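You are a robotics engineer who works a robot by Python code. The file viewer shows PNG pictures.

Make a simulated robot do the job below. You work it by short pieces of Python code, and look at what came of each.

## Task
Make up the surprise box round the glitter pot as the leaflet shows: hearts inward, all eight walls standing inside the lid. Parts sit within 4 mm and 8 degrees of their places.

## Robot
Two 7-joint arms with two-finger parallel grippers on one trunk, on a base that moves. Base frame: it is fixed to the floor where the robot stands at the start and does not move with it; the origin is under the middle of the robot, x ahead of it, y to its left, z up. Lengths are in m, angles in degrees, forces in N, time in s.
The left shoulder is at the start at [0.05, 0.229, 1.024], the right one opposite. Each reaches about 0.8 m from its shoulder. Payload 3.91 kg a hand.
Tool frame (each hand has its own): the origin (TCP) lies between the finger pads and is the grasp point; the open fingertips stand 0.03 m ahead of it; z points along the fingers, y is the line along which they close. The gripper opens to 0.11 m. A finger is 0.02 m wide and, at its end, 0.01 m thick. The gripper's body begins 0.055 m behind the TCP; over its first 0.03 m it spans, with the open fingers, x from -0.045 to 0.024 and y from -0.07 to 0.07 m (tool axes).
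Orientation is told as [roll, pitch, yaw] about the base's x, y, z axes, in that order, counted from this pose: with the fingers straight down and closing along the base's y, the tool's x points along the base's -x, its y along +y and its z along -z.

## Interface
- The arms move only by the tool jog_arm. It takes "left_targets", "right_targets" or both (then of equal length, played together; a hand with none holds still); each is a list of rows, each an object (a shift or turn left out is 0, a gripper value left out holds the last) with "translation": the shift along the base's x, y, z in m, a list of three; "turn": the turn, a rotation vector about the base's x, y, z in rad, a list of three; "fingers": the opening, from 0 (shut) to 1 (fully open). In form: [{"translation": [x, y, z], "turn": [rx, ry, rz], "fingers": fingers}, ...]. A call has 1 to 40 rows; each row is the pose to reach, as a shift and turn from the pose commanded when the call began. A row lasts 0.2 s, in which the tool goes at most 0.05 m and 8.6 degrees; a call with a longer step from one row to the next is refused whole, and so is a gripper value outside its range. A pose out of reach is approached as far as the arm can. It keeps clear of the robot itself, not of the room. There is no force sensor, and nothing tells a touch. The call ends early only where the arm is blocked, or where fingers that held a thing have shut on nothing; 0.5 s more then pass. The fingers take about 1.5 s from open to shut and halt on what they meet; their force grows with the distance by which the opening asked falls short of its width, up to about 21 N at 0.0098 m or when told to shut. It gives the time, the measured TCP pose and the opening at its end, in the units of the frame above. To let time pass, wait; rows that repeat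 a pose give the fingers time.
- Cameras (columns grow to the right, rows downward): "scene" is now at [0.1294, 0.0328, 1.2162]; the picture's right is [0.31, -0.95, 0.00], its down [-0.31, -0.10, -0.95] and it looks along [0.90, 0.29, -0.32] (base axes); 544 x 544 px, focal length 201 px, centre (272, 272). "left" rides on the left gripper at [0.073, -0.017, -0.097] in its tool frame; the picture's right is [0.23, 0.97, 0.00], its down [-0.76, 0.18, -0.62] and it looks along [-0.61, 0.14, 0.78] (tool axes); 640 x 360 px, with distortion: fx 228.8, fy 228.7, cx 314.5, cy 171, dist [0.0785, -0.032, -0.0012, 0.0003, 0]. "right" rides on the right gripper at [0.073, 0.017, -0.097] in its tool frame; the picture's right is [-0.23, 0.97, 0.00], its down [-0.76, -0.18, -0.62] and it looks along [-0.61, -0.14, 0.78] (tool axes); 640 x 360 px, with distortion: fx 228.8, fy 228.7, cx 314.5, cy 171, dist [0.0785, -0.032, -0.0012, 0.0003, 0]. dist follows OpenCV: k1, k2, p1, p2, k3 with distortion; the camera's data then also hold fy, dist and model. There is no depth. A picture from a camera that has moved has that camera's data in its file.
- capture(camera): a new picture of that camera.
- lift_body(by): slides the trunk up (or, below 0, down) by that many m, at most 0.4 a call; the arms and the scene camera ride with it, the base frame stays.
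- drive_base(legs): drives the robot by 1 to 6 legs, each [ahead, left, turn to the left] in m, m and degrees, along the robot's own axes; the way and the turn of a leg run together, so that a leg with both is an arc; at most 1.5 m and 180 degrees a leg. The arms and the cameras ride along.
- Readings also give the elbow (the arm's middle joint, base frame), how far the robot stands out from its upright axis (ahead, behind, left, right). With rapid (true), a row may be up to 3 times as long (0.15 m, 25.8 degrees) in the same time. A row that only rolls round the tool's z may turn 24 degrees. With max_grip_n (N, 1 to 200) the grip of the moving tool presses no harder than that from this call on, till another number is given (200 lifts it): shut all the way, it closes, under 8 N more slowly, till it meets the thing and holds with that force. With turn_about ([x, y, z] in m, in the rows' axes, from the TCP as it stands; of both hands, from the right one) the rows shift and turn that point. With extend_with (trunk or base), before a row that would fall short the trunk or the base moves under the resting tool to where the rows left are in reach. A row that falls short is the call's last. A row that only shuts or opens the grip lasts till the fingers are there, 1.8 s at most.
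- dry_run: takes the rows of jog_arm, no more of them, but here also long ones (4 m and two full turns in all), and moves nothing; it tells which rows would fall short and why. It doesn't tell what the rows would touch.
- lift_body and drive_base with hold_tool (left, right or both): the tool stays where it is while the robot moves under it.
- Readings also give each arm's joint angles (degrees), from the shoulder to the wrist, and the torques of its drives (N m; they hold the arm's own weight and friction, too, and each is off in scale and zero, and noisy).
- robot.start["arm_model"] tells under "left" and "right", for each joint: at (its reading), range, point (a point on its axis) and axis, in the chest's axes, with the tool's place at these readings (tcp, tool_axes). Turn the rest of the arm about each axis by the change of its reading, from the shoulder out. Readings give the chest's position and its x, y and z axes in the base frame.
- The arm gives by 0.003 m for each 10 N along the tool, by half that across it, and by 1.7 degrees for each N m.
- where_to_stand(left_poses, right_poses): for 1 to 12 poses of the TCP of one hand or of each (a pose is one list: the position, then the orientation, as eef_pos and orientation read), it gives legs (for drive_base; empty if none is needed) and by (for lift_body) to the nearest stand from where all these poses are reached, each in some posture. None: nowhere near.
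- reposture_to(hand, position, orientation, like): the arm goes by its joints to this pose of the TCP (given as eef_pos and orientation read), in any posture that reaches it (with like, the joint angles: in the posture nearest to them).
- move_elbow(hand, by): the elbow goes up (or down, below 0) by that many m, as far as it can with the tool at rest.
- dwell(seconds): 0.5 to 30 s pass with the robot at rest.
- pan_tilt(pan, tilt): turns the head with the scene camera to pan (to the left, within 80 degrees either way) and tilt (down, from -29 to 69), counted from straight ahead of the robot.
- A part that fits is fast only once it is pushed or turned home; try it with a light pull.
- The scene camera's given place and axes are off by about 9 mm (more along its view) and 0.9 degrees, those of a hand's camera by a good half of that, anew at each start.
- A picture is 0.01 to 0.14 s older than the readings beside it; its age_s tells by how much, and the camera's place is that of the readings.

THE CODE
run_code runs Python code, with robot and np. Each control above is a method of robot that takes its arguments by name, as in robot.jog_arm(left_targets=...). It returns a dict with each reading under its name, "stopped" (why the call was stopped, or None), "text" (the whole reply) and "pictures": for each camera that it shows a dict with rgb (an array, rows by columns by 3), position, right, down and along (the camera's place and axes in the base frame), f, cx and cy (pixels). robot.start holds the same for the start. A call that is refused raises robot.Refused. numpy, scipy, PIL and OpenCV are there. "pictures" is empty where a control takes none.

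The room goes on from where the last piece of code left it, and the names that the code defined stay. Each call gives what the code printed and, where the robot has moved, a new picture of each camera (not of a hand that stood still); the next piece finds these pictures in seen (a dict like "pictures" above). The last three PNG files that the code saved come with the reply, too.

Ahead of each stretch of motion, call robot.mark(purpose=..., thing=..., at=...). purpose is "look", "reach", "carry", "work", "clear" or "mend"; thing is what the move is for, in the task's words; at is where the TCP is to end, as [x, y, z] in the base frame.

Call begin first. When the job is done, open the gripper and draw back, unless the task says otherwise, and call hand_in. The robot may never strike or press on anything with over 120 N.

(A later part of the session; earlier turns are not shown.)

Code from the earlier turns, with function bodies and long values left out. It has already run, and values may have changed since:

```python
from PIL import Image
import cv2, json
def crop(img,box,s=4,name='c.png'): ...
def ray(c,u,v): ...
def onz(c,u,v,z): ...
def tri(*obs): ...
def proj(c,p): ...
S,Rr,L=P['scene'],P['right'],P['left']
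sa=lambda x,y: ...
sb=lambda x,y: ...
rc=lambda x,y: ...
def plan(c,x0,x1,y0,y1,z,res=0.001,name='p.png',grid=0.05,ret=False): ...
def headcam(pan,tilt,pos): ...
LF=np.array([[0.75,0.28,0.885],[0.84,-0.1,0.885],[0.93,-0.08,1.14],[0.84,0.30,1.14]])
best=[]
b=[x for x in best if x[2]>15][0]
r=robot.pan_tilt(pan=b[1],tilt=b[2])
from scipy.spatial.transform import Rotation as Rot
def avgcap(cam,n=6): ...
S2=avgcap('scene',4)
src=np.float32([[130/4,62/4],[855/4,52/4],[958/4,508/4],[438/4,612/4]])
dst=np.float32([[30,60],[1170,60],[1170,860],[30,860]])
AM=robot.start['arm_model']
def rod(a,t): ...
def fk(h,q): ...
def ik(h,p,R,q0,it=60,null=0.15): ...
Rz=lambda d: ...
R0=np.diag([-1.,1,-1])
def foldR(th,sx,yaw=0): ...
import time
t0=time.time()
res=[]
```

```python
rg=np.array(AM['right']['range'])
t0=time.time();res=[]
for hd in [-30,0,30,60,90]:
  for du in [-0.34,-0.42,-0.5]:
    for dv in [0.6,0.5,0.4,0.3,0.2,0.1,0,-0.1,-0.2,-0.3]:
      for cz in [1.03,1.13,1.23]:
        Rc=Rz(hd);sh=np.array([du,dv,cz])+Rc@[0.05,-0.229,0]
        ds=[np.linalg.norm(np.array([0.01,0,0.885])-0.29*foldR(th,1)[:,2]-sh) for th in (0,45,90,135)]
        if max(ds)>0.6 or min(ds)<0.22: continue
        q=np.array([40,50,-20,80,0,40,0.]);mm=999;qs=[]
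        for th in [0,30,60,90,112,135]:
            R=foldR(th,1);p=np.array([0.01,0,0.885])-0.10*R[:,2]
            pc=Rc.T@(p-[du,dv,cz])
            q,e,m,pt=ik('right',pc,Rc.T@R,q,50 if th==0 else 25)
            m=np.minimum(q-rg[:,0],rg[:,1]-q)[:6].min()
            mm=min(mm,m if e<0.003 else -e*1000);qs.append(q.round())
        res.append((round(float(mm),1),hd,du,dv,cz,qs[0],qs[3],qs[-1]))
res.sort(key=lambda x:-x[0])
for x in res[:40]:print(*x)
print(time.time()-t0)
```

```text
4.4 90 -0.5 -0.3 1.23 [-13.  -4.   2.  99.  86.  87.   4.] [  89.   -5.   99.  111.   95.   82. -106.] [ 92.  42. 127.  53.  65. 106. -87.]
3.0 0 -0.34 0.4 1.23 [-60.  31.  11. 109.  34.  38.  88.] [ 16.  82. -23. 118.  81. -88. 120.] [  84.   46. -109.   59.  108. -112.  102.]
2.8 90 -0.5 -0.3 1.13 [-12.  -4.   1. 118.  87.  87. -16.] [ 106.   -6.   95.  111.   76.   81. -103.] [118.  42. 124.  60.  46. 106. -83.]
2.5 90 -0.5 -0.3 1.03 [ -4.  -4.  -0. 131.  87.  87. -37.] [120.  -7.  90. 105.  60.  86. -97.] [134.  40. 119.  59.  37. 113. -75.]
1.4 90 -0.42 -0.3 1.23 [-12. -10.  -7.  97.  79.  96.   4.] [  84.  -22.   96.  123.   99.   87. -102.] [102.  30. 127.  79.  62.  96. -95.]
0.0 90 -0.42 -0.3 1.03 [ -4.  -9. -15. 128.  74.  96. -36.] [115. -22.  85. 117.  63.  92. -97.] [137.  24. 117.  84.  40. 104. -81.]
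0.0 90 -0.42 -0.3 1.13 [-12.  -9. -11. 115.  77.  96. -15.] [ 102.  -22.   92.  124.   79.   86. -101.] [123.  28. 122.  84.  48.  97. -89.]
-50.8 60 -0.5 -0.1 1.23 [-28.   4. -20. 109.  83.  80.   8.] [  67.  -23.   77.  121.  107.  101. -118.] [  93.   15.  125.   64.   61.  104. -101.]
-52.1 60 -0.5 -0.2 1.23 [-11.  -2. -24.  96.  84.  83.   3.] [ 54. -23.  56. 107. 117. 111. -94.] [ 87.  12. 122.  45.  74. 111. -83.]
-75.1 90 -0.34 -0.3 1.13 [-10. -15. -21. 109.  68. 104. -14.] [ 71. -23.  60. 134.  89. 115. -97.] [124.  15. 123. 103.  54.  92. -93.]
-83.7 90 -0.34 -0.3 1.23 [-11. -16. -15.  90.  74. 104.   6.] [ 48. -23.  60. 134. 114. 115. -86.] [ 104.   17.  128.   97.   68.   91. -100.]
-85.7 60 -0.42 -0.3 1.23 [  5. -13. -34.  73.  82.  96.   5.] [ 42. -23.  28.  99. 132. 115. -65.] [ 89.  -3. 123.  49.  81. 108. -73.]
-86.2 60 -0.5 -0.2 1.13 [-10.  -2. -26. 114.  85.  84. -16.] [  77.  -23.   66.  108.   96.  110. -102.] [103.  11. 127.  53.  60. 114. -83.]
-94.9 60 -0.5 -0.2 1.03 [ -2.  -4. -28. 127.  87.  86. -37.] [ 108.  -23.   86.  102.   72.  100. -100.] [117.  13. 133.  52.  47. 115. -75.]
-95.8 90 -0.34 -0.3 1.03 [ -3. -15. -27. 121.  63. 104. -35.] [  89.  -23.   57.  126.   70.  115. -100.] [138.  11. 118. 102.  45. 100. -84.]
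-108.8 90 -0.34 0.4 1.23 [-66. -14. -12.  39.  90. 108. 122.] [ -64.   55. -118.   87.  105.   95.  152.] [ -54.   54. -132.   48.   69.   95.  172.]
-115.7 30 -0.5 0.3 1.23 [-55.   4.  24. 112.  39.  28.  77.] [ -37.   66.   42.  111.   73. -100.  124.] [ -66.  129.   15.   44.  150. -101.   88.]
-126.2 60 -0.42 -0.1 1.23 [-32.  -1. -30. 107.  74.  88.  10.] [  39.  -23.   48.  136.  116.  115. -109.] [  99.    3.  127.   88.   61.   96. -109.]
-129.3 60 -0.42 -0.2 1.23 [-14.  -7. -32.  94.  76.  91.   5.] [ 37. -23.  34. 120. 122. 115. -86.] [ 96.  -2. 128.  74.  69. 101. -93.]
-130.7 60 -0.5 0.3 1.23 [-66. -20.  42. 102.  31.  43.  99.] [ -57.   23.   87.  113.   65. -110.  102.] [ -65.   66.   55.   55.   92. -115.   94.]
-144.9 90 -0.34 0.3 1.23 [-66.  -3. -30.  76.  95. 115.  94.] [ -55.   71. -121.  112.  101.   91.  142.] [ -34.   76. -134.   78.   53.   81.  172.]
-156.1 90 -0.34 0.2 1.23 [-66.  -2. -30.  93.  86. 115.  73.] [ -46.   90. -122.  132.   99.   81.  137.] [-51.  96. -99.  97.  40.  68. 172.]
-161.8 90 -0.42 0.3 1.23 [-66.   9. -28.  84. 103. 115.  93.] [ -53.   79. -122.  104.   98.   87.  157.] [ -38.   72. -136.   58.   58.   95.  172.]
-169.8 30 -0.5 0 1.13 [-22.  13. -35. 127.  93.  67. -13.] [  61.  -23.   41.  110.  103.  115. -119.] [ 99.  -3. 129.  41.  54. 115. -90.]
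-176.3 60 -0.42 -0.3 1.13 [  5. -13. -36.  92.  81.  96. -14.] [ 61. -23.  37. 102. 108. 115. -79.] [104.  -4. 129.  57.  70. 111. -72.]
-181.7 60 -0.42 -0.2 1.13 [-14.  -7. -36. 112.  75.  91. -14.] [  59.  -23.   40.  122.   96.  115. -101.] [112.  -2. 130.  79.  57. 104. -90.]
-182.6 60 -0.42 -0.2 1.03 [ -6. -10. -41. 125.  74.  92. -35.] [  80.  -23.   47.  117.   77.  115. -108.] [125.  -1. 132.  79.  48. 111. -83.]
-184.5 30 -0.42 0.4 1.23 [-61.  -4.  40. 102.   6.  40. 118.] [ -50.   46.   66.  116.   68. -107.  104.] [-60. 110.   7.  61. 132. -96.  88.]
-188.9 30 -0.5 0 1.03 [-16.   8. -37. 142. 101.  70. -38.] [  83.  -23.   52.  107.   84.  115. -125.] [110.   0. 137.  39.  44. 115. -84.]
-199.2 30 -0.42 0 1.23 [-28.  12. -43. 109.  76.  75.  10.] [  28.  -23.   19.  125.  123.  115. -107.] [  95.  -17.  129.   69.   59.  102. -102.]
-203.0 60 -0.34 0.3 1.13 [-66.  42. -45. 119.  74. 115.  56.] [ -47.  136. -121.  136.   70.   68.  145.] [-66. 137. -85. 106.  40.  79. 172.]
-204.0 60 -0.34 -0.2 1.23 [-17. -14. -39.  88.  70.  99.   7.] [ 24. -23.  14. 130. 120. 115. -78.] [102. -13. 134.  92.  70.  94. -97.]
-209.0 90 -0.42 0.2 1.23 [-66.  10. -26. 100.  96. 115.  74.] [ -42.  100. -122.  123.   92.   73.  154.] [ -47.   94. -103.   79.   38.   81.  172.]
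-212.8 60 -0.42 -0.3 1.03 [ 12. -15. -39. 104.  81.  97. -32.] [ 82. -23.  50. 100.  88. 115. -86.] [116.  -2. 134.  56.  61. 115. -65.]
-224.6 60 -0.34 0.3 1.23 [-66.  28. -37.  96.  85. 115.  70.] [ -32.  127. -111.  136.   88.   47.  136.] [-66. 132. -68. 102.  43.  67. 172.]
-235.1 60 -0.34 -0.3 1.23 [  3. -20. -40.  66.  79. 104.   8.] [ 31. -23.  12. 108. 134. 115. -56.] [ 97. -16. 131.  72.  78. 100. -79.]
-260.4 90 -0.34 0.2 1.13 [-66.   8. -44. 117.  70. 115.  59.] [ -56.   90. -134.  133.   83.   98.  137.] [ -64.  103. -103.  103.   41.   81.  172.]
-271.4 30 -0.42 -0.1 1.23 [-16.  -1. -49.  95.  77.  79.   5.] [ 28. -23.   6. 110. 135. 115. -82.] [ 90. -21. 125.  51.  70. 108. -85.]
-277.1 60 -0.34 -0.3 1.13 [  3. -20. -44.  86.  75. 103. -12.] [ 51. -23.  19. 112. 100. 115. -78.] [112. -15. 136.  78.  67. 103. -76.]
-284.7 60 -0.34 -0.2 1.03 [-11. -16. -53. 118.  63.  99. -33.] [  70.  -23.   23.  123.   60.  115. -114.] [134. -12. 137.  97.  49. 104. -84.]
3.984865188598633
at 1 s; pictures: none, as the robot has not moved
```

```python
def pushR(pitch,yaw):
    t=np.radians(pitch);z=np.array([np.cos(t),0,-np.sin(t)]);x=np.array([np.sin(t),0,np.cos(t)]);return Rz(yaw)@np.c_[x,np.cross(z,x),z]
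def downR(yaw): return Rz(yaw)@R0
def chain(h,poses,base,hd,q):
    Rc=Rz(hd);mm=999;qs=[]
    for i,(tip,R) in enumerate(poses):
        p=np.array(tip)+[0,0,0.885]-0.03*R[:,2]
        q,e,m,pt=ik(h,Rc.T@(p-base),Rc.T@R,q,45 if i==0 else 22)
        mm=min(mm,m if e<0.003 else -e*1000);qs.append(q.round())
    return round(float(mm),1),qs
t0=time.time();res=[]
Hp=[((0.1,0,0),downR(180)),((0.01,0.035,0.06),downR(270)),((0.01,0.035,0.12),downR(270)),((0.1,0.052,0.06),downR(180)),((0.1,0.052,0.12),downR(180))]
for hd in [-30,-15,0,15,30]:
  for du in [-0.34,-0.40,-0.46]:
    for dv in [0.2,0.1,0,-0.1,-0.2]:
      for cz in [1.03,1.13,1.23]:
        mh,qh=chain('left',Hp,[du,dv,cz],hd,[-40,60,30,80,0,60,0])
        if mh<0: continue
        for psi in [0,25]:
            Fp=[((-0.06,-0.08,-0.04),pushR(35,psi)),((-0.06,0.02,-0.04),pushR(35,psi)),((-0.05,0.02,0.04),pushR(35,psi)),((0.05,0.0,0.04),pushR(35,psi))]
            mf,qf=chain('right',Fp,[du,dv,cz],hd,[0,50,-20,100,0,0,0])
            res.append((min(mh,mf),mh,mf,hd,du,dv,cz,psi,qh[3],qf[1],qf[3]))
res.sort(key=lambda x:-x[0])
for x in res[:40]:print(*x)
print(time.time()-t0)
```

```text
24.6 25.1 24.6 15 -0.46 -0.2 1.23 25 [ 86.  10. -97.  47. -88.  82.  22.] [  31.    2.  -80.   91.  -22.  -78. -105.] [  51.   10.  -79.   94.   -0.  -76. -106.]
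18.2 24.7 18.2 30 -0.34 -0.2 1.23 25 [  88.    8. -100.   72.  -89.   80.   34.] [  -1.   -1.  -66.  103.  -53.  -83. -112.] [  14.    8.  -58.  117.  -32.  -91. -123.]
11.7 11.7 21.9 30 -0.4 -0.2 1.23 25 [ 86.  -4. -97.  47. -88.  82.  21.] [   8.    4.  -65.  103.  -42.  -83. -111.] [  25.   15.  -58.  113.  -20.  -88. -117.]
10.2 10.2 17.7 15 -0.46 -0.1 1.23 0 [ 86.  -2. -97.  44. -88.  82.  31.] [   8.   -2.  -61.   97.  -47.  -87. -108.] [  26.    4.  -54.  101.  -28.  -91. -116.]
10.2 10.2 21.1 15 -0.46 -0.1 1.23 25 [ 86.  -2. -97.  44. -88.  82.  31.] [  24.   19.  -77.  110.  -24.  -77. -107.] [  45.   27.  -75.  111.   -1.  -74. -109.]
6.9 6.9 8.5 -30 -0.46 0 1.13 0 [-43. 132.  31. 100. -63.  67.  61.] [  45.  -10.  -93.  103.   -7.  -89. -107.] [  73.  -14.  -91.   88.   20.  -77. -103.]
6.9 6.9 19.6 -30 -0.46 0 1.13 25 [-43. 132.  31. 100. -63.  67.  61.] [  62.    1. -100.  110.   11.  -62. -111.] [  83.   -3.  -97.   93.   35.  -48. -116.]
6.8 25.1 6.8 15 -0.46 -0.2 1.23 0 [ 86.  10. -97.  47. -88.  82.  22.] [ 22. -16. -70.  73. -39. -90. -97.] [  41.   -8.  -67.   78.  -19.  -92. -102.]
6.6 6.6 7.9 -15 -0.4 -0.1 1.03 25 [-36. 135.  41. 101. -56.  80.  52.] [ 83. -12. -99. 120.  25. -90. -86.] [101.  -4. -94. 107.  44. -69. -95.]
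6.5 11.7 6.5 30 -0.4 -0.2 1.23 0 [ 86.  -4. -97.  47. -88.  82.  21.] [   5.  -13.  -57.   87.  -58.  -94. -100.] [  17.   -7.  -47.   98.  -46.  -97. -116.]
6.4 6.4 7.1 -30 -0.46 0 1.03 0 [-35. 133.  36.  95. -57.  81.  58.] [ 85. -16. -99. 110.  28. -92. -82.] [100. -15. -94.  90.  45. -73. -94.]
6.4 6.4 19.7 -30 -0.46 0 1.03 25 [-35. 133.  36.  95. -57.  81.  58.] [  84.   -1.  -97.  116.   28.  -66. -103.] [  99.   -3.  -94.   94.   52.  -49. -117.]
5.9 5.9 9.0 -15 -0.34 -0.1 1.13 25 [-38. 130.  33. 120. -68.  65.  64.] [  27.   -3.  -95.  119.  -20.  -90. -122.] [  63.   -3.  -89.  115.   14.  -86. -109.]
4.9 6.3 4.9 -30 -0.4 -0.1 1.13 25 [-13. 115.   6. 119. -72.  71.  60.] [  45.  -13. -100.  106.   -1.  -77. -117.] [  73.  -16.  -94.   95.   25.  -65. -112.]
4.7 4.7 7.5 -30 -0.4 0 1.03 25 [-27. 129.  35. 109. -57.  80.  67.] [ 82.  -1. -98. 128.  24. -76. -98.] [ 100.    1.  -93.  109.   47.  -56. -108.]
4.5 4.5 14.4 -15 -0.4 -0.1 1.13 25 [-45. 134.  36. 106. -64.  66.  55.] [  44.   -4.  -96.  113.   -6.  -85. -112.] [  74.   -3.  -92.  105.   21.  -74. -105.]
4.2 4.7 4.2 -30 -0.4 0 1.03 0 [-27. 129.  35. 109. -57.  80.  67.] [  91.  -19. -102.  120.   33.  -99.  -70.] [107. -13. -96. 104.  48. -77. -82.]
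3.5 3.5 4.1 -15 -0.34 -0.2 1.23 25 [-38. 119.  12. 120. -82.  54.  55.] [  10.  -15.  -93.   85.  -35.  -69. -120.] [  39.  -18.  -91.   88.   -8.  -74. -117.]
3.1 6.4 3.1 -30 -0.46 -0.1 1.23 25 [-43. 121.  13. 104. -72.  53.  53.] [  37.  -13.  -99.   83.   -8.  -55. -119.] [  59.  -20.  -96.   72.   17.  -48. -121.]
2.9 16.1 2.9 -30 -0.46 -0.1 1.13 25 [-26. 119.  14. 105. -67.  70.  51.] [  53.  -16.  -98.   96.    7.  -68. -115.] [  77.  -20.  -94.   80.   31.  -54. -117.]
2.8 13.1 2.8 -30 -0.46 -0.1 1.03 25 [-17. 123.  17.  99. -59.  83.  48.] [  78.  -20.  -96.  103.   26.  -72. -104.] [  98.  -20.  -92.   82.   50.  -53. -115.]
2.5 4.6 2.5 -15 -0.4 -0.2 1.23 25 [-47. 126.  18. 106. -72.  52.  45.] [  21.  -18.  -93.   79.  -25.  -66. -116.] [  49.  -20.  -91.   78.    1.  -66. -114.]
2.4 11.5 2.4 -30 -0.4 -0.1 1.03 25 [ -3. 121.  10. 113. -60.  83.  55.] [ 76. -20. -97. 113.  23. -83. -99.] [ 100.  -17.  -92.   97.   46.  -61. -104.]
2.2 2.2 14.9 -15 -0.46 -0.1 1.03 25 [-44. 140.  43.  85. -56.  82.  43.] [ 82.  -8. -96. 111.  26. -81. -94.] [  97.   -4.  -93.   95.   45.  -62. -106.]
2.1 24.7 2.1 30 -0.34 -0.2 1.23 0 [  88.    8. -100.   72.  -89.   80.   34.] [ -2. -17. -61.  86. -66. -96. -98.] [   9.  -12.  -51.  101.  -55.  -99. -116.]
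1.5 3.1 1.5 0 -0.34 -0.2 1.13 25 [-46. 136.  39. 108. -64.  66.  45.] [  16.  -15.  -86.  103.  -33.  -91. -125.] [  54.  -11.  -82.  105.    2.  -96. -112.]
0.6 0.6 9.5 -30 -0.4 0 1.13 0 [-37. 129.  30. 114. -67.  66.  71.] [  29.   -6.  -91.  113.  -21.  -94. -118.] [  62.  -11.  -87.  102.   11.  -89. -107.]
0.6 0.6 15.7 -30 -0.4 0 1.13 25 [-37. 129.  30. 114. -67.  66.  71.] [  56.    4. -102.  120.    4.  -71. -111.] [  80.    1.  -96.  107.   28.  -58. -111.]
0.6 0.6 1.3 -15 -0.46 -0.1 1.13 0 [-52. 139.  38.  91. -60.  68.  46.] [  32.  -18.  -85.   92.  -22.  -95. -111.] [  67.  -18.  -86.   83.   12.  -89. -101.]
0.6 0.6 16.2 -15 -0.46 -0.1 1.13 25 [-52. 139.  38.  91. -60.  68.  46.] [  55.   -4.  -96.  105.    3.  -77. -108.] [  77.   -4.  -93.   93.   26.  -63. -109.]
0.0 7.6 0.0 -15 -0.34 -0.1 1.03 25 [-28. 130.  39. 115. -56.  80.  59.] [  80.  -18. -100.  126.   24. -102.  -81.] [108.  -5. -96. 117.  46. -74. -83.]
0.0 0.0 3.6 0 -0.4 -0.2 1.03 25 [-46. 143.  48.  87. -56.  82.  34.] [  88.  -19. -100.  106.   32.  -94.  -77.] [103.  -8. -96.  99.  46. -77. -87.]
-4.2 2.3 -4.2 -30 -0.34 -0.1 1.03 25 [ 10. 120.   3. 126. -58.  84.  62.] [  72.  -23. -100.  122.   20.  -94.  -95.] [105. -16. -93. 109.  45. -67. -93.]
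-11.1 2.2 -11.1 -15 -0.46 -0.1 1.03 0 [-44. 140.  43.  85. -56.  82.  43.] [  91.  -23. -101.   99.   37.  -98.  -70.] [103. -18. -96.  85.  48. -82. -85.]
-18.1 5.9 -18.1 -15 -0.34 -0.1 1.13 0 [-38. 130.  33. 120. -68.  65.  64.] [  -8.  -16.  -83.  105.  -58.  -88. -129.] [  28.  -21.  -76.  104.  -27. -103. -126.]
-18.4 4.5 -18.4 -15 -0.4 -0.1 1.13 0 [-45. 134.  36. 106. -64.  66.  55.] [  10.  -18.  -82.  100.  -42.  -92. -123.] [  49.  -18.  -79.   94.   -6. -100. -112.]
-23.6 10.9 -23.6 -15 -0.46 -0.2 1.13 25 [-43. 129.  27.  91. -61.  68.  34.] [  47.  -22.  -94.   84.   -1.  -75. -112.] [  74.  -23.  -92.   74.   25.  -63. -111.]
-33.8 1.5 -33.8 -30 -0.34 0 1.03 25 [-21. 127.  35. 121. -56.  80.  76.] [  79.   -3. -100.  138.   21.  -88.  -93.] [102.   3. -94. 122.  44. -63. -99.]
-34.5 5.4 -34.5 0 -0.34 -0.2 1.03 25 [-37. 136.  44. 102. -56.  80.  41.] [  27.  -23.  -84.  110.  -25. -107. -129.] [ 94. -11. -88. 107.  39. -92. -88.]
-35.0 16.4 -35.0 -15 -0.4 -0.2 1.13 25 [-32. 123.  21. 107. -66.  68.  42.] [  35.  -22.  -94.   92.  -11.  -83. -117.] [  70.  -21.  -91.   86.   19.  -74. -108.]
9.432791233062744
at 1 s; pictures: none, as the robot has not moved
```

```python
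res=[]
for hd in [0,8,16]:
  for du in [-0.42,-0.46,-0.50]:
    for dv in [-0.10,-0.15,-0.2]:
      for cz in [1.18,1.25]:
        mh,qh=max([chain('left',Hp,[du,dv,cz],hd,s) for s in ([80,30,-90,60,-80,80,0],[-20,120,20,100,-60,70,30])],key=lambda x:x[0])
        if mh<0: continue
        for psi in [20]:
            Fp=[((0.2,-0.02,0),pushR(55,psi)),((0.04,0.0,0),pushR(55,psi)),((-0.12,0.0,0.0),pushR(40,psi)),((-0.06,0.02,-0.04),pushR(38,psi)),((-0.05,0.02,0.04),pushR(38,psi)),((0.05,0.0,0.04),pushR(38,psi))]
            mf,qf=chain('right',Fp,[du,dv,cz],hd,[60,20,-80,80,0,-50,-100])
            res.append((min(mh,mf),mh,mf,hd,du,dv,cz,psi,qh[3],qf[0],qf[2],qf[-1]))
res.sort(key=lambda x:-x[0])
for x in res[:30]:print(*x)
```

```text
20.3 24.4 20.3 8 -0.46 -0.1 1.25 20 [ 85.  11. -98.  57. -90.  80.  38.] [  71.    7.  -92.   56.   49.  -50. -128.] [ 39.  13. -97. 116. -13. -95. -94.] [  50.   17.  -81.  101.    2.  -75. -106.]
19.6 29.4 19.6 8 -0.46 -0.15 1.25 20 [ 85.  18. -97.  59. -90.  80.  34.] [  70.   -3.  -91.   43.   49.  -49. -132.] [ 42.   3. -98. 107.  -9. -95. -92.] [  52.    8.  -83.   93.    3.  -75. -105.]
16.8 21.3 16.8 16 -0.46 -0.2 1.25 20 [ 84.   7. -96.  43. -89.  81.  20.] [  69.    0.  -88.   44.   46.  -52. -126.] [ 44.   0. -97. 101.  -6. -98. -87.] [  51.    8.  -80.   90.    1.  -79. -102.]
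16.5 17.7 16.5 8 -0.42 -0.1 1.25 20 [ 85.  18. -99.  72. -91.  79.  47.] [  69.   12.  -92.   69.   42.  -56. -120.] [ 31.  11. -97. 118. -20. -99. -97.] [  42.   16.  -78.  107.   -4.  -80. -110.]
15.9 19.5 15.9 0 -0.46 -0.1 1.18 20 [  94.   27. -100.   72.  -84.   84.   45.] [  78.   -3.  -92.   50.   58.  -53. -137.] [  63.    2. -106.  120.    9.  -99.  -83.] [  69.    9.  -91.  101.   18.  -76. -101.]
15.8 23.2 15.8 8 -0.42 -0.15 1.25 20 [ 85.  25. -98.  74. -92.  79.  42.] [  69.    2.  -91.   58.   42.  -56. -121.] [ 35.   2. -98. 109. -16. -99. -94.] [  45.    7.  -80.   99.   -4.  -81. -108.]
15.7 15.7 17.7 8 -0.5 -0.1 1.18 20 [ 91.   3. -97.  39. -84.  86.  28.] [  78.    5.  -91.   48.   60.  -52. -139.] [  65.   11. -103.  121.   10.  -97.  -81.] [  70.   18.  -89.  101.   19.  -74. -101.]
15.5 23.8 15.5 8 -0.5 -0.15 1.18 20 [ 91.  10. -97.  42. -84.  86.  24.] [  77.   -7.  -88.   32.   60.  -51. -144.] [  67.    2. -103.  112.   14.  -96.  -80.] [  71.    9.  -90.   92.   20.  -74. -100.]
15.2 19.4 15.2 0 -0.46 -0.1 1.25 20 [ 85.  26. -97.  70. -91.  79.  45.] [  70.   -8.  -93.   39.   55.  -46. -140.] [ 41.   7. -99. 112. -10. -90. -97.] [  54.    9.  -86.   94.    5.  -70. -107.]
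14.5 14.5 15.4 16 -0.46 -0.15 1.25 20 [ 84.   2. -96.  43. -90.  81.  25.] [  69.   11.  -90.   58.   45.  -54. -122.] [  41.    9.  -96.  111.  -10. -100.  -89.] [  48.   16.  -78.  100.   -0.  -80. -104.]
14.0 29.7 14.0 8 -0.42 -0.2 1.25 20 [ 85.  31. -97.  75. -92.  79.  36.] [  68.   -9.  -90.   44.   43.  -54. -125.] [ 36.  -7. -97.  98. -14. -97. -94.] [  48.   -2.  -82.   88.   -3.  -80. -106.]
13.3 18.3 13.3 16 -0.42 -0.1 1.25 20 [ 85.   5. -99.  60. -90.  80.  40.] [  67.   24.  -89.   79.   38.  -59. -115.] [  26.   16.  -92.  121.  -25. -102.  -97.] [  34.   22.  -69.  114.   -8.  -84. -112.]
12.9 12.9 20.6 0 -0.42 -0.1 1.25 20 [ 85.  31. -98.  83. -93.  79.  52.] [  70.   -1.  -93.   57.   46.  -52. -127.] [ 34.   7. -99. 115. -17. -94. -99.] [  47.    9.  -84.  101.   -0.  -76. -109.]
12.6 26.1 12.6 8 -0.46 -0.15 1.18 20 [ 93.  19. -99.  62. -84.  84.  35.] [  77.    1.  -91.   53.   54.  -57. -130.] [  66.   -2. -106.  115.   14. -102.  -75.] [ 70.   9. -91.  99.  18. -80. -96.]
12.4 31.1 12.4 16 -0.42 -0.2 1.25 20 [ 85.  17. -98.  63. -90.  80.  30.] [  68.    5.  -89.   59.   40.  -59. -117.] [  38.   -3.  -97.  102.  -12. -103.  -88.] [  44.    6.  -76.   95.   -6.  -84. -106.]
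11.5 19.1 11.5 0 -0.42 -0.15 1.25 20 [ 84.  38. -97.  85. -94.  79.  47.] [  68.  -11.  -92.   44.   46.  -51. -130.] [ 34.  -3. -99. 105. -16. -94. -99.] [  48.   -0.  -85.   92.   -0.  -77. -108.]
11.4 24.5 11.4 16 -0.46 -0.2 1.18 20 [ 92.   9. -98.  47. -84.  86.  22.] [  77.    4.  -89.   54.   51.  -60. -124.] [  70.   -5. -106.  109.   20. -104.  -69.] [ 72.   9. -93.  96.  20. -83. -91.]
11.3 25.6 11.3 16 -0.42 -0.15 1.25 20 [ 85.  11. -98.  62. -90.  79.  36.] [  67.   15.  -89.   70.   39.  -60. -115.] [  34.    6.  -96.  112.  -17. -104.  -91.] [  38.   14.  -72.  105.   -8.  -85. -109.]
11.2 25.6 11.2 8 -0.46 -0.2 1.18 20 [ 93.  24. -98.  62. -84.  85.  30.] [  77.  -12.  -88.   35.   54.  -55. -135.] [  64.   -9. -103.  104.   15. -100.  -79.] [ 69.  -0. -90.  89.  18. -80. -98.]
10.8 24.5 10.8 8 -0.46 -0.1 1.18 20 [ 93.  12. -99.  60. -83.  84.  39.] [  78.   11.  -92.   64.   54.  -57. -128.] [  64.    7. -107.  124.   10. -104.  -77.] [ 69.  18. -90. 108.  17. -80. -97.]
10.4 19.1 10.4 0 -0.42 -0.15 1.18 20 [ 94.  39. -99.  87. -86.  84.  47.] [  77.   -8.  -92.   53.   52.  -58. -128.] [  60.  -10. -107.  114.    9. -105.  -81.] [  65.   -0.  -90.   99.   14.  -83. -100.]
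9.0 13.0 9.0 0 -0.42 -0.1 1.18 20 [  95.   32. -100.   85.  -85.   83.   52.] [  77.    2.  -93.   65.   52.  -58. -126.] [  61.   -2. -109.  123.    8. -106.  -79.] [  66.    9.  -91.  108.   15.  -83. -100.]
9.0 26.6 9.0 8 -0.42 -0.2 1.18 20 [ 94.  31. -99.  77. -85.  84.  37.] [  76.   -5.  -90.   53.   49.  -61. -123.] [  63.  -13. -106.  106.   14. -106.  -75.] [ 66.  -1. -90.  95.  15. -86. -96.]
8.6 25.3 8.6 0 -0.5 -0.1 1.18 20 [ 92.  20. -99.  57. -84.  85.  37.] [  77.  -14.  -87.   24.   65.  -48. -155.] [  64.    5. -103.  116.   11.  -92.  -86.] [  71.    9.  -90.   93.   21.  -69. -104.]
8.6 18.8 8.6 16 -0.46 -0.15 1.18 20 [ 92.   4. -98.  47. -83.  85.  27.] [  77.   15.  -90.   66.   50.  -61. -122.] [  70.    3. -109.  119.   18. -106.  -67.] [ 72.  18. -94. 106.  19. -84. -90.]
7.5 25.0 7.5 0 -0.46 -0.15 1.18 20 [ 94.  33. -99.  74. -85.  84.  41.] [  77.  -15.  -89.   34.   58.  -52. -141.] [  62.   -6. -104.  111.   11.  -98.  -84.] [  68.    0.  -90.   92.   18.  -76. -102.]
7.0 26.7 7.0 16 -0.42 -0.2 1.18 20 [ 93.  18. -99.  65. -84.  84.  31.] [  76.    8.  -89.   66.   46.  -65. -116.] [  71.  -11. -110.  110.   23. -108.  -63.] [ 74.   7. -97. 102.  21. -89. -85.]
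6.8 23.3 6.8 8 -0.42 -0.15 1.18 20 [  94.   26. -100.   77.  -84.   83.   42.] [  77.    5.  -91.   66.   49.  -62. -121.] [  66.   -7. -110.  117.   16. -108.  -70.] [ 69.   8. -93. 105.  16. -87. -93.]
5.5 10.8 5.5 16 -0.46 -0.1 1.18 20 [ 91.  -3. -98.  44. -83.  86.  30.] [  77.   24.  -90.   75.   50.  -60. -122.] [  64.   12. -107.  129.   10. -110.  -72.] [ 68.  28. -90. 115.  16. -84. -93.]
4.4 4.4 16.4 16 -0.46 -0.1 1.25 20 [ 83.  -4. -96.  40. -90.  81.  29.] [  69.   21.  -90.   68.   44.  -54. -121.] [ 35.  18. -93. 120. -16. -99. -93.] [  44.   25.  -75.  108.   -1.  -79. -106.]
at 1 s; pictures: none, as the robot has not moved
```

```python
robot.mark(purpose='reach',thing='purple cross',at=[0.41,0.52,1.40])
# a leg with a turn is an arc: solve for the leg that ends at (0.081,0.406), heading 12.3
def leg_for(dx,dy,dth):
    t=np.radians(dth)
    if abs(t)<1e-6: return [dx,dy,dth]
    A=np.array([[np.sin(t),-(1-np.cos(t))],[1-np.cos(t),np.sin(t)]])/t
    a=np.linalg.solve(A,[dx,dy]);return [float(a[0]),float(a[1]),dth]
lg=leg_for(0.081,0.405,12.3);print(lg)
r=robot.drive_base(legs=[lg]);print(r['stopped'],r['robot x, y, heading'])
r=robot.pan_tilt(pan=4,tilt=42)
S3=avgcap('scene',4);R3=avgcap('right',3);L3=avgcap('left',3)
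r=robot.lift_body(by=0.22);print(r['text'])
S4=avgcap('scene',4);R4=avgcap('right',3);L4=avgcap('left',3)
crop(S3['rgb'],(170,130,370,290),6,'a.png')
crop(R3['rgb'],(0,0,640,360),2,'b.png')
crop(S4['rgb'],(180,190,380,340),6,'c.png')
```

```text
[0.12416047155138295, 0.3947490583678612, 12.3]
None [0.0853, 0.4195, 11.9]
time_s: 9.8
left_eef_pos: [0.2939, 0.7785, 1.4129]
left_orientation: [0.0, -0.1, 12.0]
left_grip_width: 0.11
left_joint angles: [3.4, 131.8, 39.2, 97.5, -36.6, 115.0, -145.3]
left_joint torques: [3.89, 6.68, 3.78, -3.91, 0.14, 0.19, -0.13]
left_elbow: [0.0459, 0.8698, 1.4592]
right_eef_pos: [0.4193, 0.5307, 1.4019]
right_orientation: [0.1, 0.0, 12.0]
right_grip_width: 0.11
right_joint angles: [131.7, 1.3, -77.9, 66.3, -53.4, 115.1, -101.9]
right_joint torques: [10.69, 2.77, 4.94, -1.88, 0.14, -0.04, 0.08]
right_elbow: [0.4056, 0.2646, 1.4537]
trunk travel left (down, up): [-0.464, 0.039]
robot x, y, heading: [0.0852, 0.4192, 11.9]
stands out: [0.395, 0.295, 0.526, 0.295]
chest position: [0.0859, 0.4174, 1.2439]
chest axes: [[0.9783, 0.2071, -0.0002], [-0.2071, 0.9783, -0.0001], [0.0001, 0.0001, 1.0]]
head pan, tilt: [3.9, 42.0]
at 10 s; pictures: scene, right, left, a.png, b.png, c.png
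```

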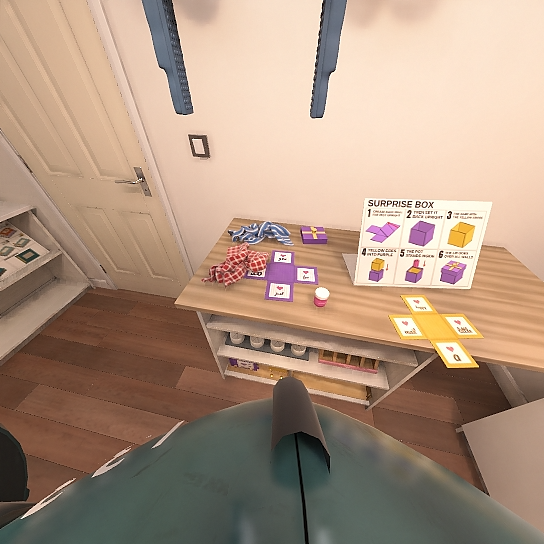

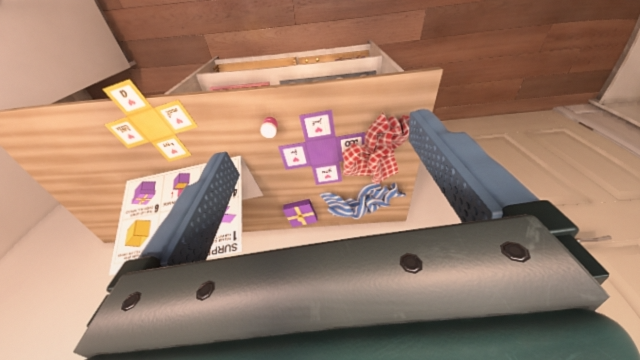

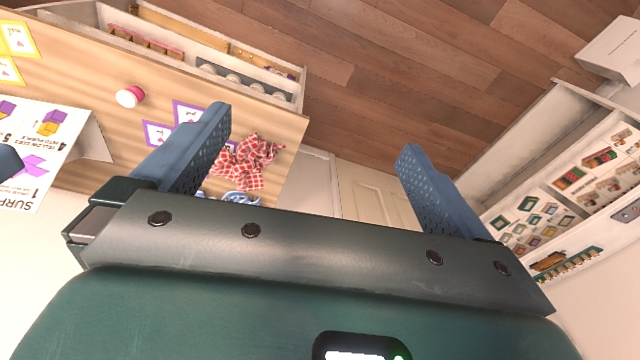

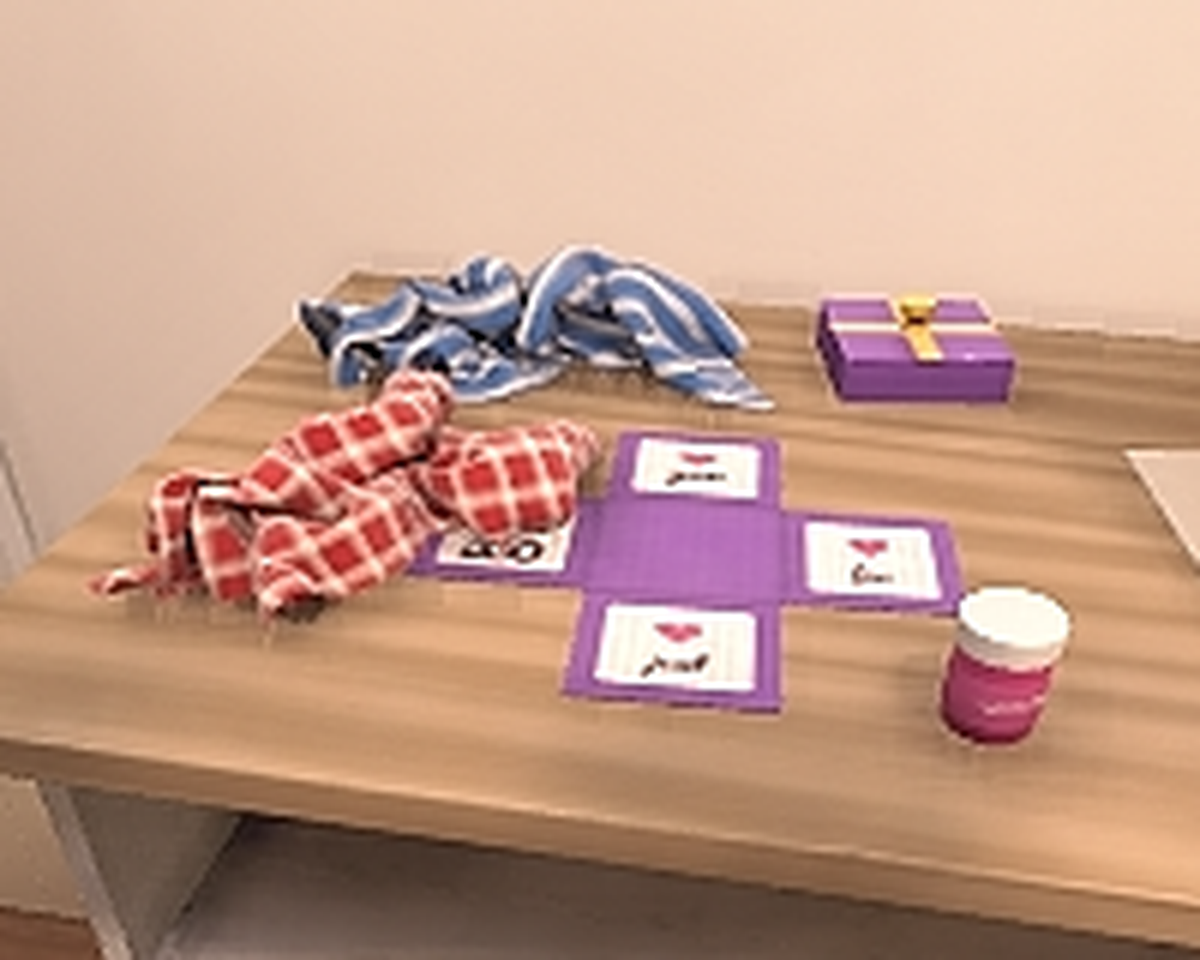

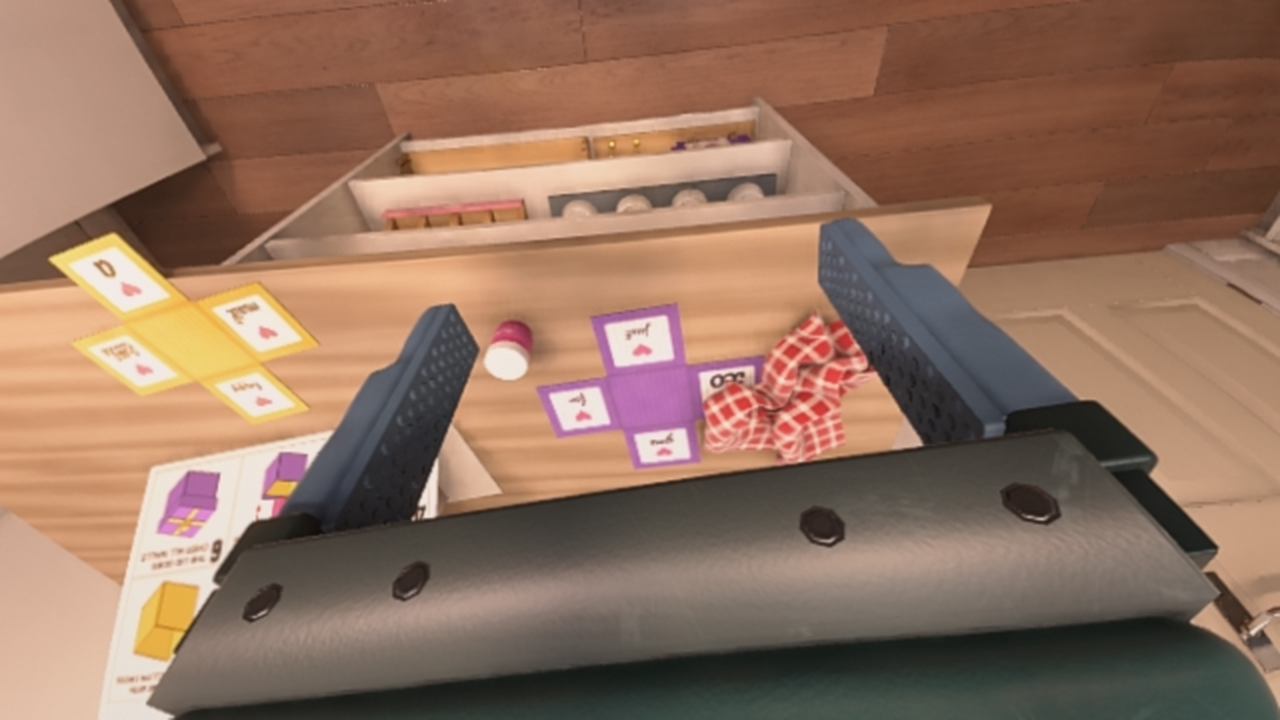

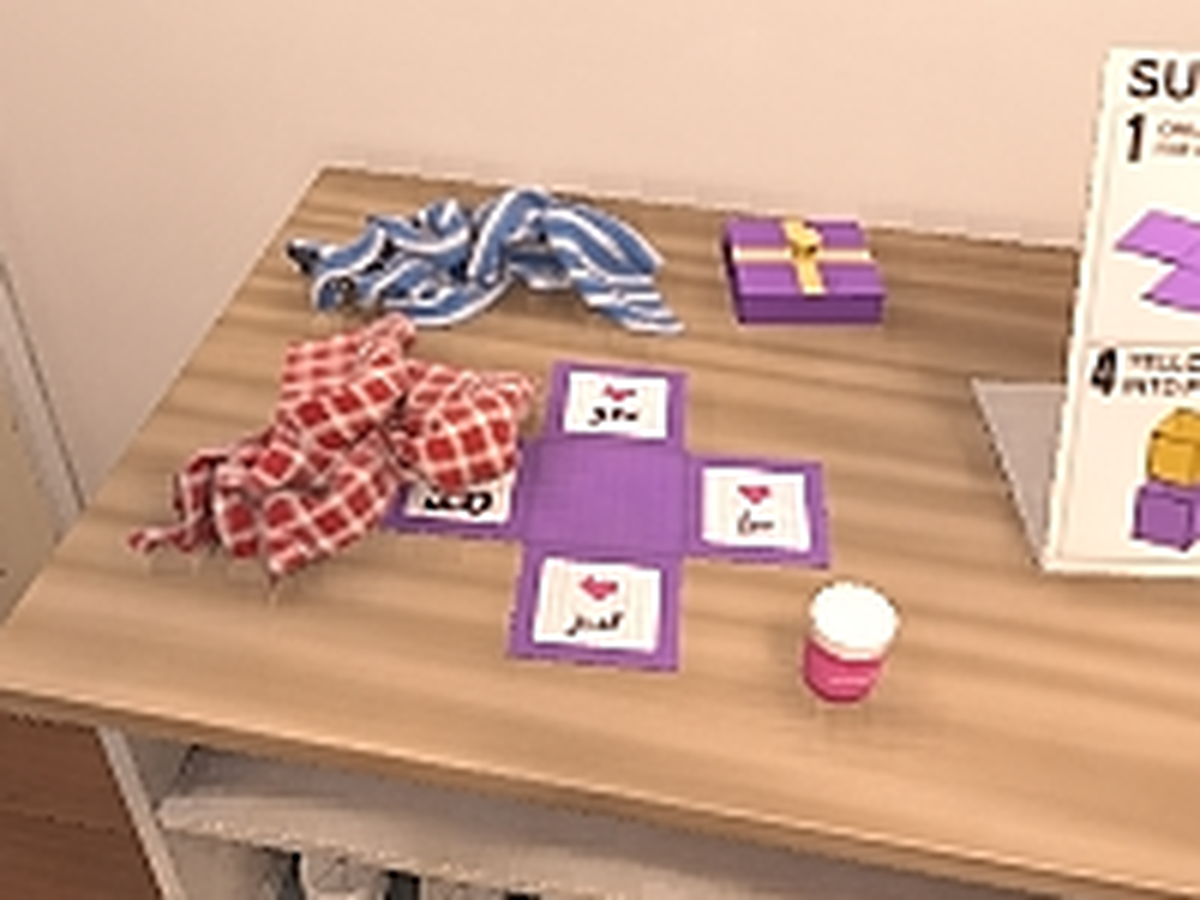

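```python
def rpy(R): return [float(a) for a in Rot.from_matrix(R@R0.T).as_euler('xyz',degrees=True)]
def Rof(o): return Rot.from_euler('xyz',o,degrees=True).as_matrix()@R0
CMD={}
def show(r,hs=('left','right')):
    global last;last=r
    print('t',r['time_s'],'stopped',r['stopped'],'chest z',r['chest position'][2])
    for h in hs:
        print(h,r[h+'_eef_pos'],r[h+'_orientation'],'w',r[h+'_grip_width'],'q',r[h+'_joint angles'],'tq',r[h+'_joint torques'])
        if h in CMD: print('   err mm',((np.array(r[h+'_eef_pos'])-CMD[h][0])*1000).round(1),'deg',np.degrees(Rot.from_matrix(Rof(r[h+'_orientation'])@CMD[h][1].T).as_rotvec()).round(2))
def repost(h,p,R,like):
    r=robot.reposture_to(hand=h,position=[float(a) for a in p],orientation=rpy(R),like=[float(a) for a in like]);CMD[h]=(np.array(p,float),R);show(r,[h]);return r
def ikw(h,p,R,seed):
    C=np.array(last['chest axes']).T;return ik(h,C.T@(np.array(p)-last['chest position']),C.T@R,seed)[:3]
last=r
pR,RR_=[0.64,0.50,1.01],pushR(55,22)
pL,RL_=[0.57,0.76,1.10],downR(184)
qR=ikw('right',pR,RR_,[70,7,-92,56,49,-50,-128]);qL=ikw('left',pL,RL_,[85,30,-98,57,-90,80,38]);print(qR,qL)
robot.mark(purpose='reach',thing='purple cross',at=pR)
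r=repost('right',pR,RR_,qR[0])
robot.mark(purpose='reach',thing='purple cross',at=pL)
r=repost('left',pL,RL_,qL[0])
S5=avgcap('scene',4);R5=avgcap('right',3);L5=avgcap('left',3)
```

```text
(array([  81.0979,   22.6978,  -92.7076,   93.8976,   48.7   ,  -69.5713,
       -110.6412]), np.float64(2.010029788178808e-16), np.float64(45.42870728670263)) (array([ 101.7124,   38.9326, -100.2048,   78.8319,  -80.5693,   89.0516,
         31.0449]), np.float64(4.868880300557066e-16), np.float64(25.94844005657548))
t 14.6 stopped None chest z 1.2442
right [0.6398, 0.5002, 1.0101] [-0.3, 35.0, -157.9] w 0.11 q [80.3, 22.9, -92.0, 94.0, 48.3, -69.6, -111.1] tq [14.46, -0.19, 7.48, 1.18, -0.33, 0.06, 0.14]
   err mm [-0.2  0.2  0.1] deg [0.23 0.09 0.27]
t 19.7 stopped None chest z 1.2428
left [0.5684, 0.7611, 1.1002] [0.1, 0.1, -175.7] w 0.11 q [100.3, 39.2, -97.8, 79.1, -82.0, 90.2, 31.6] tq [13.96, -0.24, 6.49, -0.31, 0.01, 0.0, -0.12]
   err mm [-1.6  1.1  0.2] deg [-0.09 -0.11  0.3 ]
at 20 s; pictures: scene, right, left
```

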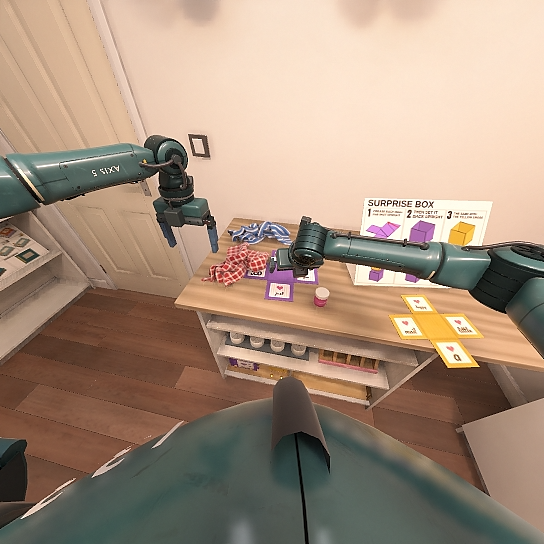

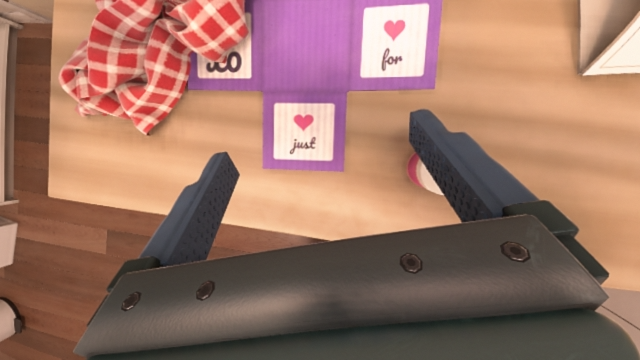

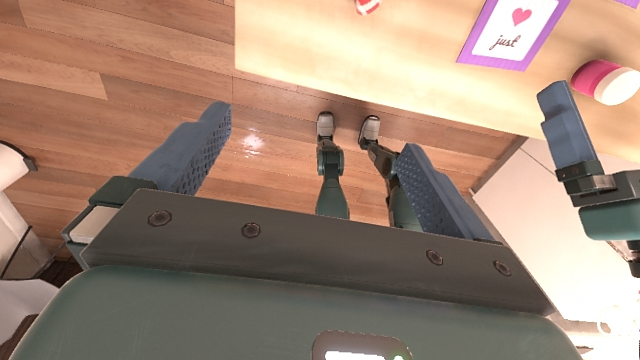

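```python
from scipy.optimize import least_squares
from scipy.ndimage import map_coordinates, gaussian_filter1d
for c in (S,S2,S3,S4,S5): c['name']='scene'
for c in (Rr,R3,R4,R5): c['name']='right'
for c in (L,L3,L4,L5): c['name']='left'
CAL={k:np.zeros(6) for k in ('scene','right','left')}
def cor(c,cal=None):
    k=(cal or CAL)[c['name']];M=np.c_[c['right'],c['down'],c['along']]
    M2=M@Rot.from_rotvec(k[3:]).as_matrix();d=dict(c)
    d['position']=np.array(c['position'])+M@k[:3];d['right'],d['down'],d['along']=M2.T;return d
def cap(cam,n=3):
    c=avgcap(cam,n);c['name']=cam;return c
# cross: centre x,y,yaw, half base b, wall height h, wall half width w ; wall k: 0 front,1 right,2 back,3 left
def wallpts(x,y,yaw,b,h,w,z,k,th=0):
    R=Rz(yaw+90*k);t=np.radians(th);d=np.array([-np.cos(t),0,np.sin(t)])
    P=np.array([[-b,w,0],np.array([-b,w,0])+h*d,np.array([-b,-w,0])+h*d,[-b,-w,0]])
    return P@R.T+[x,y,z]
def model(v):
    z=v[0];M={}
    for n,o in (('P',1),('Y',6)):
        for k in range(4):
            W=wallpts(v[o],v[o+1],v[o+2],v[o+4],v[o+3]-v[o+4],v[o+4],z,k)
            for i in range(4):M[n+str(k)+str(i)]=W[i]
    M['TL']=np.array([v[11],v[12],z]);M['TR']=M['TL']+Rz(v[13])@[0,-v[14],0];M['TB']=M['TL']+Rz(v[13])@[0.3,0,0]
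    return M
s3=lambda x,y:(170+x/6,130+y/6);s4=lambda x,y:(180+x/6,190+y/6);h2=lambda x,y:(x/2,y/2);q4=lambda x,y:(x/4,y/4)
OB=[(S3,'P01',s3(560,693)),(S3,'P02',s3(782,712)),(S3,'P12',s3(951,521)),(S3,'P22',s3(620,431)),(S3,'P21',s3(779,438)),
(S4,'P01',s4(506,656)),(S4,'P02',s4(679,671)),(S4,'P11',s4(831,567)),(S4,'P12',s4(823,463)),(S4,'P22',s4(555,361)),(S4,'P21',s4(687,370)),(S4,'Y01',(447,368)),(S4,'Y02',(479.5,366.5)),(S4,'TL',(174.5,303)),
(R3,'P01',h2(677,303)),(R3,'P02',h2(591,317)),(R3,'P11',h2(536,387)),(R3,'P12',h2(555,438)),(R3,'P21',h2(634,468)),(R3,'P22',h2(699,463)),(R3,'TL',h2(991,204)),(R3,'Y01',h2(113,232)),(R3,'Y02',h2(49,259)),(R3,'Y32',h2(260,282)),(R3,'Y31',h2(319,345)),
(R5,'P01',(263,168)),(R5,'P02',(343.5,172)),(R5,'P11',(435,89)),(R5,'TL',(48,196)),(L5,'P01',(456,62)),(L5,'P02',(525,71.5)),(L5,'TL',(235,68)),(L4,'TL',(310,119)),
(S,'Y01',sa(492,1017)),(S,'Y02',sa(742,1020)),(S,'Y32',sa(256,868)),(S,'Y11',sa(873,870)),(S,'P01',sb(388,449)),(S,'P02',sb(544,463)),
(Rr,'Y01',rc(180,183)),(Rr,'Y02',rc(76,232)),(Rr,'Y32',rc(331,216)),(Rr,'Y11',rc(44,343)),(Rr,'P01',rc(1006,130)),(Rr,'P02',rc(833,178)),
(S2,'Y01',q4(776,806)),(S2,'Y02',q4(912,765)),(S2,'Y11',q4(972,665)),(S2,'Y32',q4(596,773)),(S2,'TR',(368,160.5))]
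def unpack(x): return {'scene':x[15:21],'right':x[21:27],'left':x[27:33]}
SIG=np.r_[[.005,.005,.008],[.01]*3,[.003]*3,[.006]*3,[.003]*3,[.006]*3]
def f(x):
    M=model(x);cal=unpack(x)
    return np.r_[np.concatenate([(proj(cor(c,cal),M[n])[0]-uv)/0.5 for c,n,uv in OB]),x[15:]/SIG]
x0=np.r_[0.885,0.74,0.53,7,0.14,0.048,0.64,0.06,17,0.12,0.04,0.505,0.84,4.3,1.25,np.zeros(18)]
sol=least_squares(f,x0,loss='soft_l1');X=sol.x;print(X[:15],unpack(X),np.sqrt(np.mean(f(X)[:-18]**2))*.5)
def edgepts(c,A,B,cc=None,rad=3,step=3,thr=8,trim=0.1):
    cc=cc or cor(c)
    if min((np.array([A,B])-cc['position'])@cc['along'])<0.02: return []
    n=int(np.clip(np.linalg.norm(np.diff(proj(cc,np.array([A,B])),axis=0))/step,3,25));out=[]
    img=np.asarray(c['rgb'],float);H,W=img.shape[:2]
    for t in np.linspace(trim,1-trim,n):
        p,p2=proj(cc,np.array([A+(B-A)*t,A+(B-A)*(t+.001)]));d=(p2-p)/np.linalg.norm(p2-p);nn=np.array([-d[1],d[0]])
        if not(rad+2<p[0]<W-rad-2 and rad+2<p[1]<H-rad-2): continue
        s=np.arange(-rad-1,rad+1.01,.25);pr=0
        for o in(-1,0,1):
            q=p+o*d+s[:,None]*nn-0.5
            pr=pr+np.stack([map_coordinates(img[...,k],[q[:,1],q[:,0]],order=1) for k in range(3)],1)/3
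        g=np.linalg.norm(gaussian_filter1d(pr,2.5,axis=0,order=1,mode='nearest'),axis=1)*4;i=g.argmax()
        if g[i]<thr or abs(s[i])>=rad: continue
        o=s[i]+.25*.5*(g[i-1]-g[i+1])/(g[i-1]-2*g[i]+g[i+1]);out.append((t,p+o*nn,nn))
    return out
SEG=[(n+str(k)+str(i),n+str(k)+str(i+1)) for n in 'PY' for k in range(4) for i in range(3) if not(n=='P' and k==3)]+[('TL','TB')]
VIEWS=[S,S2,S3,S4,Rr,R3,R4,R5,L,L3,L4,L5]
for it in range(2):
    CAL=unpack(X);M=model(X);E=[]
    for c in VIEWS:
        e=[(a,b,*o) for a,b in SEG+([('TL','TR')] if (c is R5 or c is L5) else []) for o in edgepts(c,M[a],M[b],rad=2.5)]
        E.append((c,[x[0] for x in e],[x[1] for x in e],np.array([x[2] for x in e]),np.array([x[3] for x in e]),np.array([x[4] for x in e])))
    def g(x,sep=False):
        M=model(x);cal=unpack(x);o=[]
        for c,a,b,t,p,nn in E:
            A=np.array([M[k] for k in a]);B=np.array([M[k] for k in b])
            o.append(((proj(cor(c,cal),A+(B-A)*t[:,None])-p)*nn).sum(1)/0.5)
        return o if sep else np.r_[np.concatenate(o),x[15:]/SIG*2]
    X=least_squares(g,X,loss='cauchy',x_scale='jac').x
    print(X[:15],unpack(X),[(len(o),round(float(np.median(abs(o))*.5),2)) for o in g(X,True)])
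CAL=unpack(X)
plan(cor(R5),0.48,0.85,0.3,0.88,X[0],0.0005,'a.png')
plan(cor(R4),0.48,1.15,-0.1,0.9,X[0],0.0008,'b.png')
crop(R5['rgb'],(50,0,290,180),5,'c.png')
```

```text
[ 0.8619  0.7643  0.5555  8.9735  0.1399  0.0485  0.6587  0.0512 16.6702
  0.1241  0.0423  0.5233  0.8628  3.7338  1.305 ] {'scene': array([-0.0035,  0.0044, -0.0026, -0.0129,  0.0217, -0.0024]), 'right': array([-0.0023, -0.0022,  0.0011,  0.0071,  0.0081,  0.0098]), 'left': array([-0.0022, -0.0004, -0.0025, -0.0032, -0.0056, -0.0056])} 0.4327679899149152
[ 0.8644  0.7632  0.5553  9.0785  0.1393  0.0488  0.6581  0.0504 16.2814
  0.1239  0.0424  0.5239  0.8629  3.9033  1.3318] {'scene': array([-0.003 ,  0.0085, -0.004 , -0.0022,  0.0224, -0.002 ]), 'right': array([-0.0019, -0.0033, -0.0008,  0.0024,  0.0065,  0.0106]), 'left': array([-0.0033,  0.0024, -0.0042,  0.0024, -0.0028, -0.0015])} [(126, 0.51), (118, 0.69), (152, 0.38), (93, 0.27), (152, 0.45), (187, 0.35), (103, 0.37), (165, 0.17), (74, 1.49), (115, 0.32), (112, 0.24), (96, 0.09)]
[ 0.8644  0.7632  0.5553  9.0786  0.1393  0.0488  0.6581  0.0504 16.2808
  0.1238  0.0424  0.5239  0.8629  3.9041  1.3329] {'scene': array([-0.003 ,  0.0085, -0.004 , -0.0022,  0.0224, -0.002 ]), 'right': array([-0.0019, -0.0033, -0.0008,  0.0024,  0.0065,  0.0106]), 'left': array([-0.0033,  0.0024, -0.0042,  0.0024, -0.0028, -0.0015])} [(115, 0.34), (111, 0.64), (130, 0.37), (106, 0.35), (159, 0.47), (196, 0.36), (102, 0.38), (180, 0.18), (74, 1.53), (121, 0.35), (104, 0.19), (96, 0.08)]
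at 20 s; pictures: a.png, b.png, c.png
```

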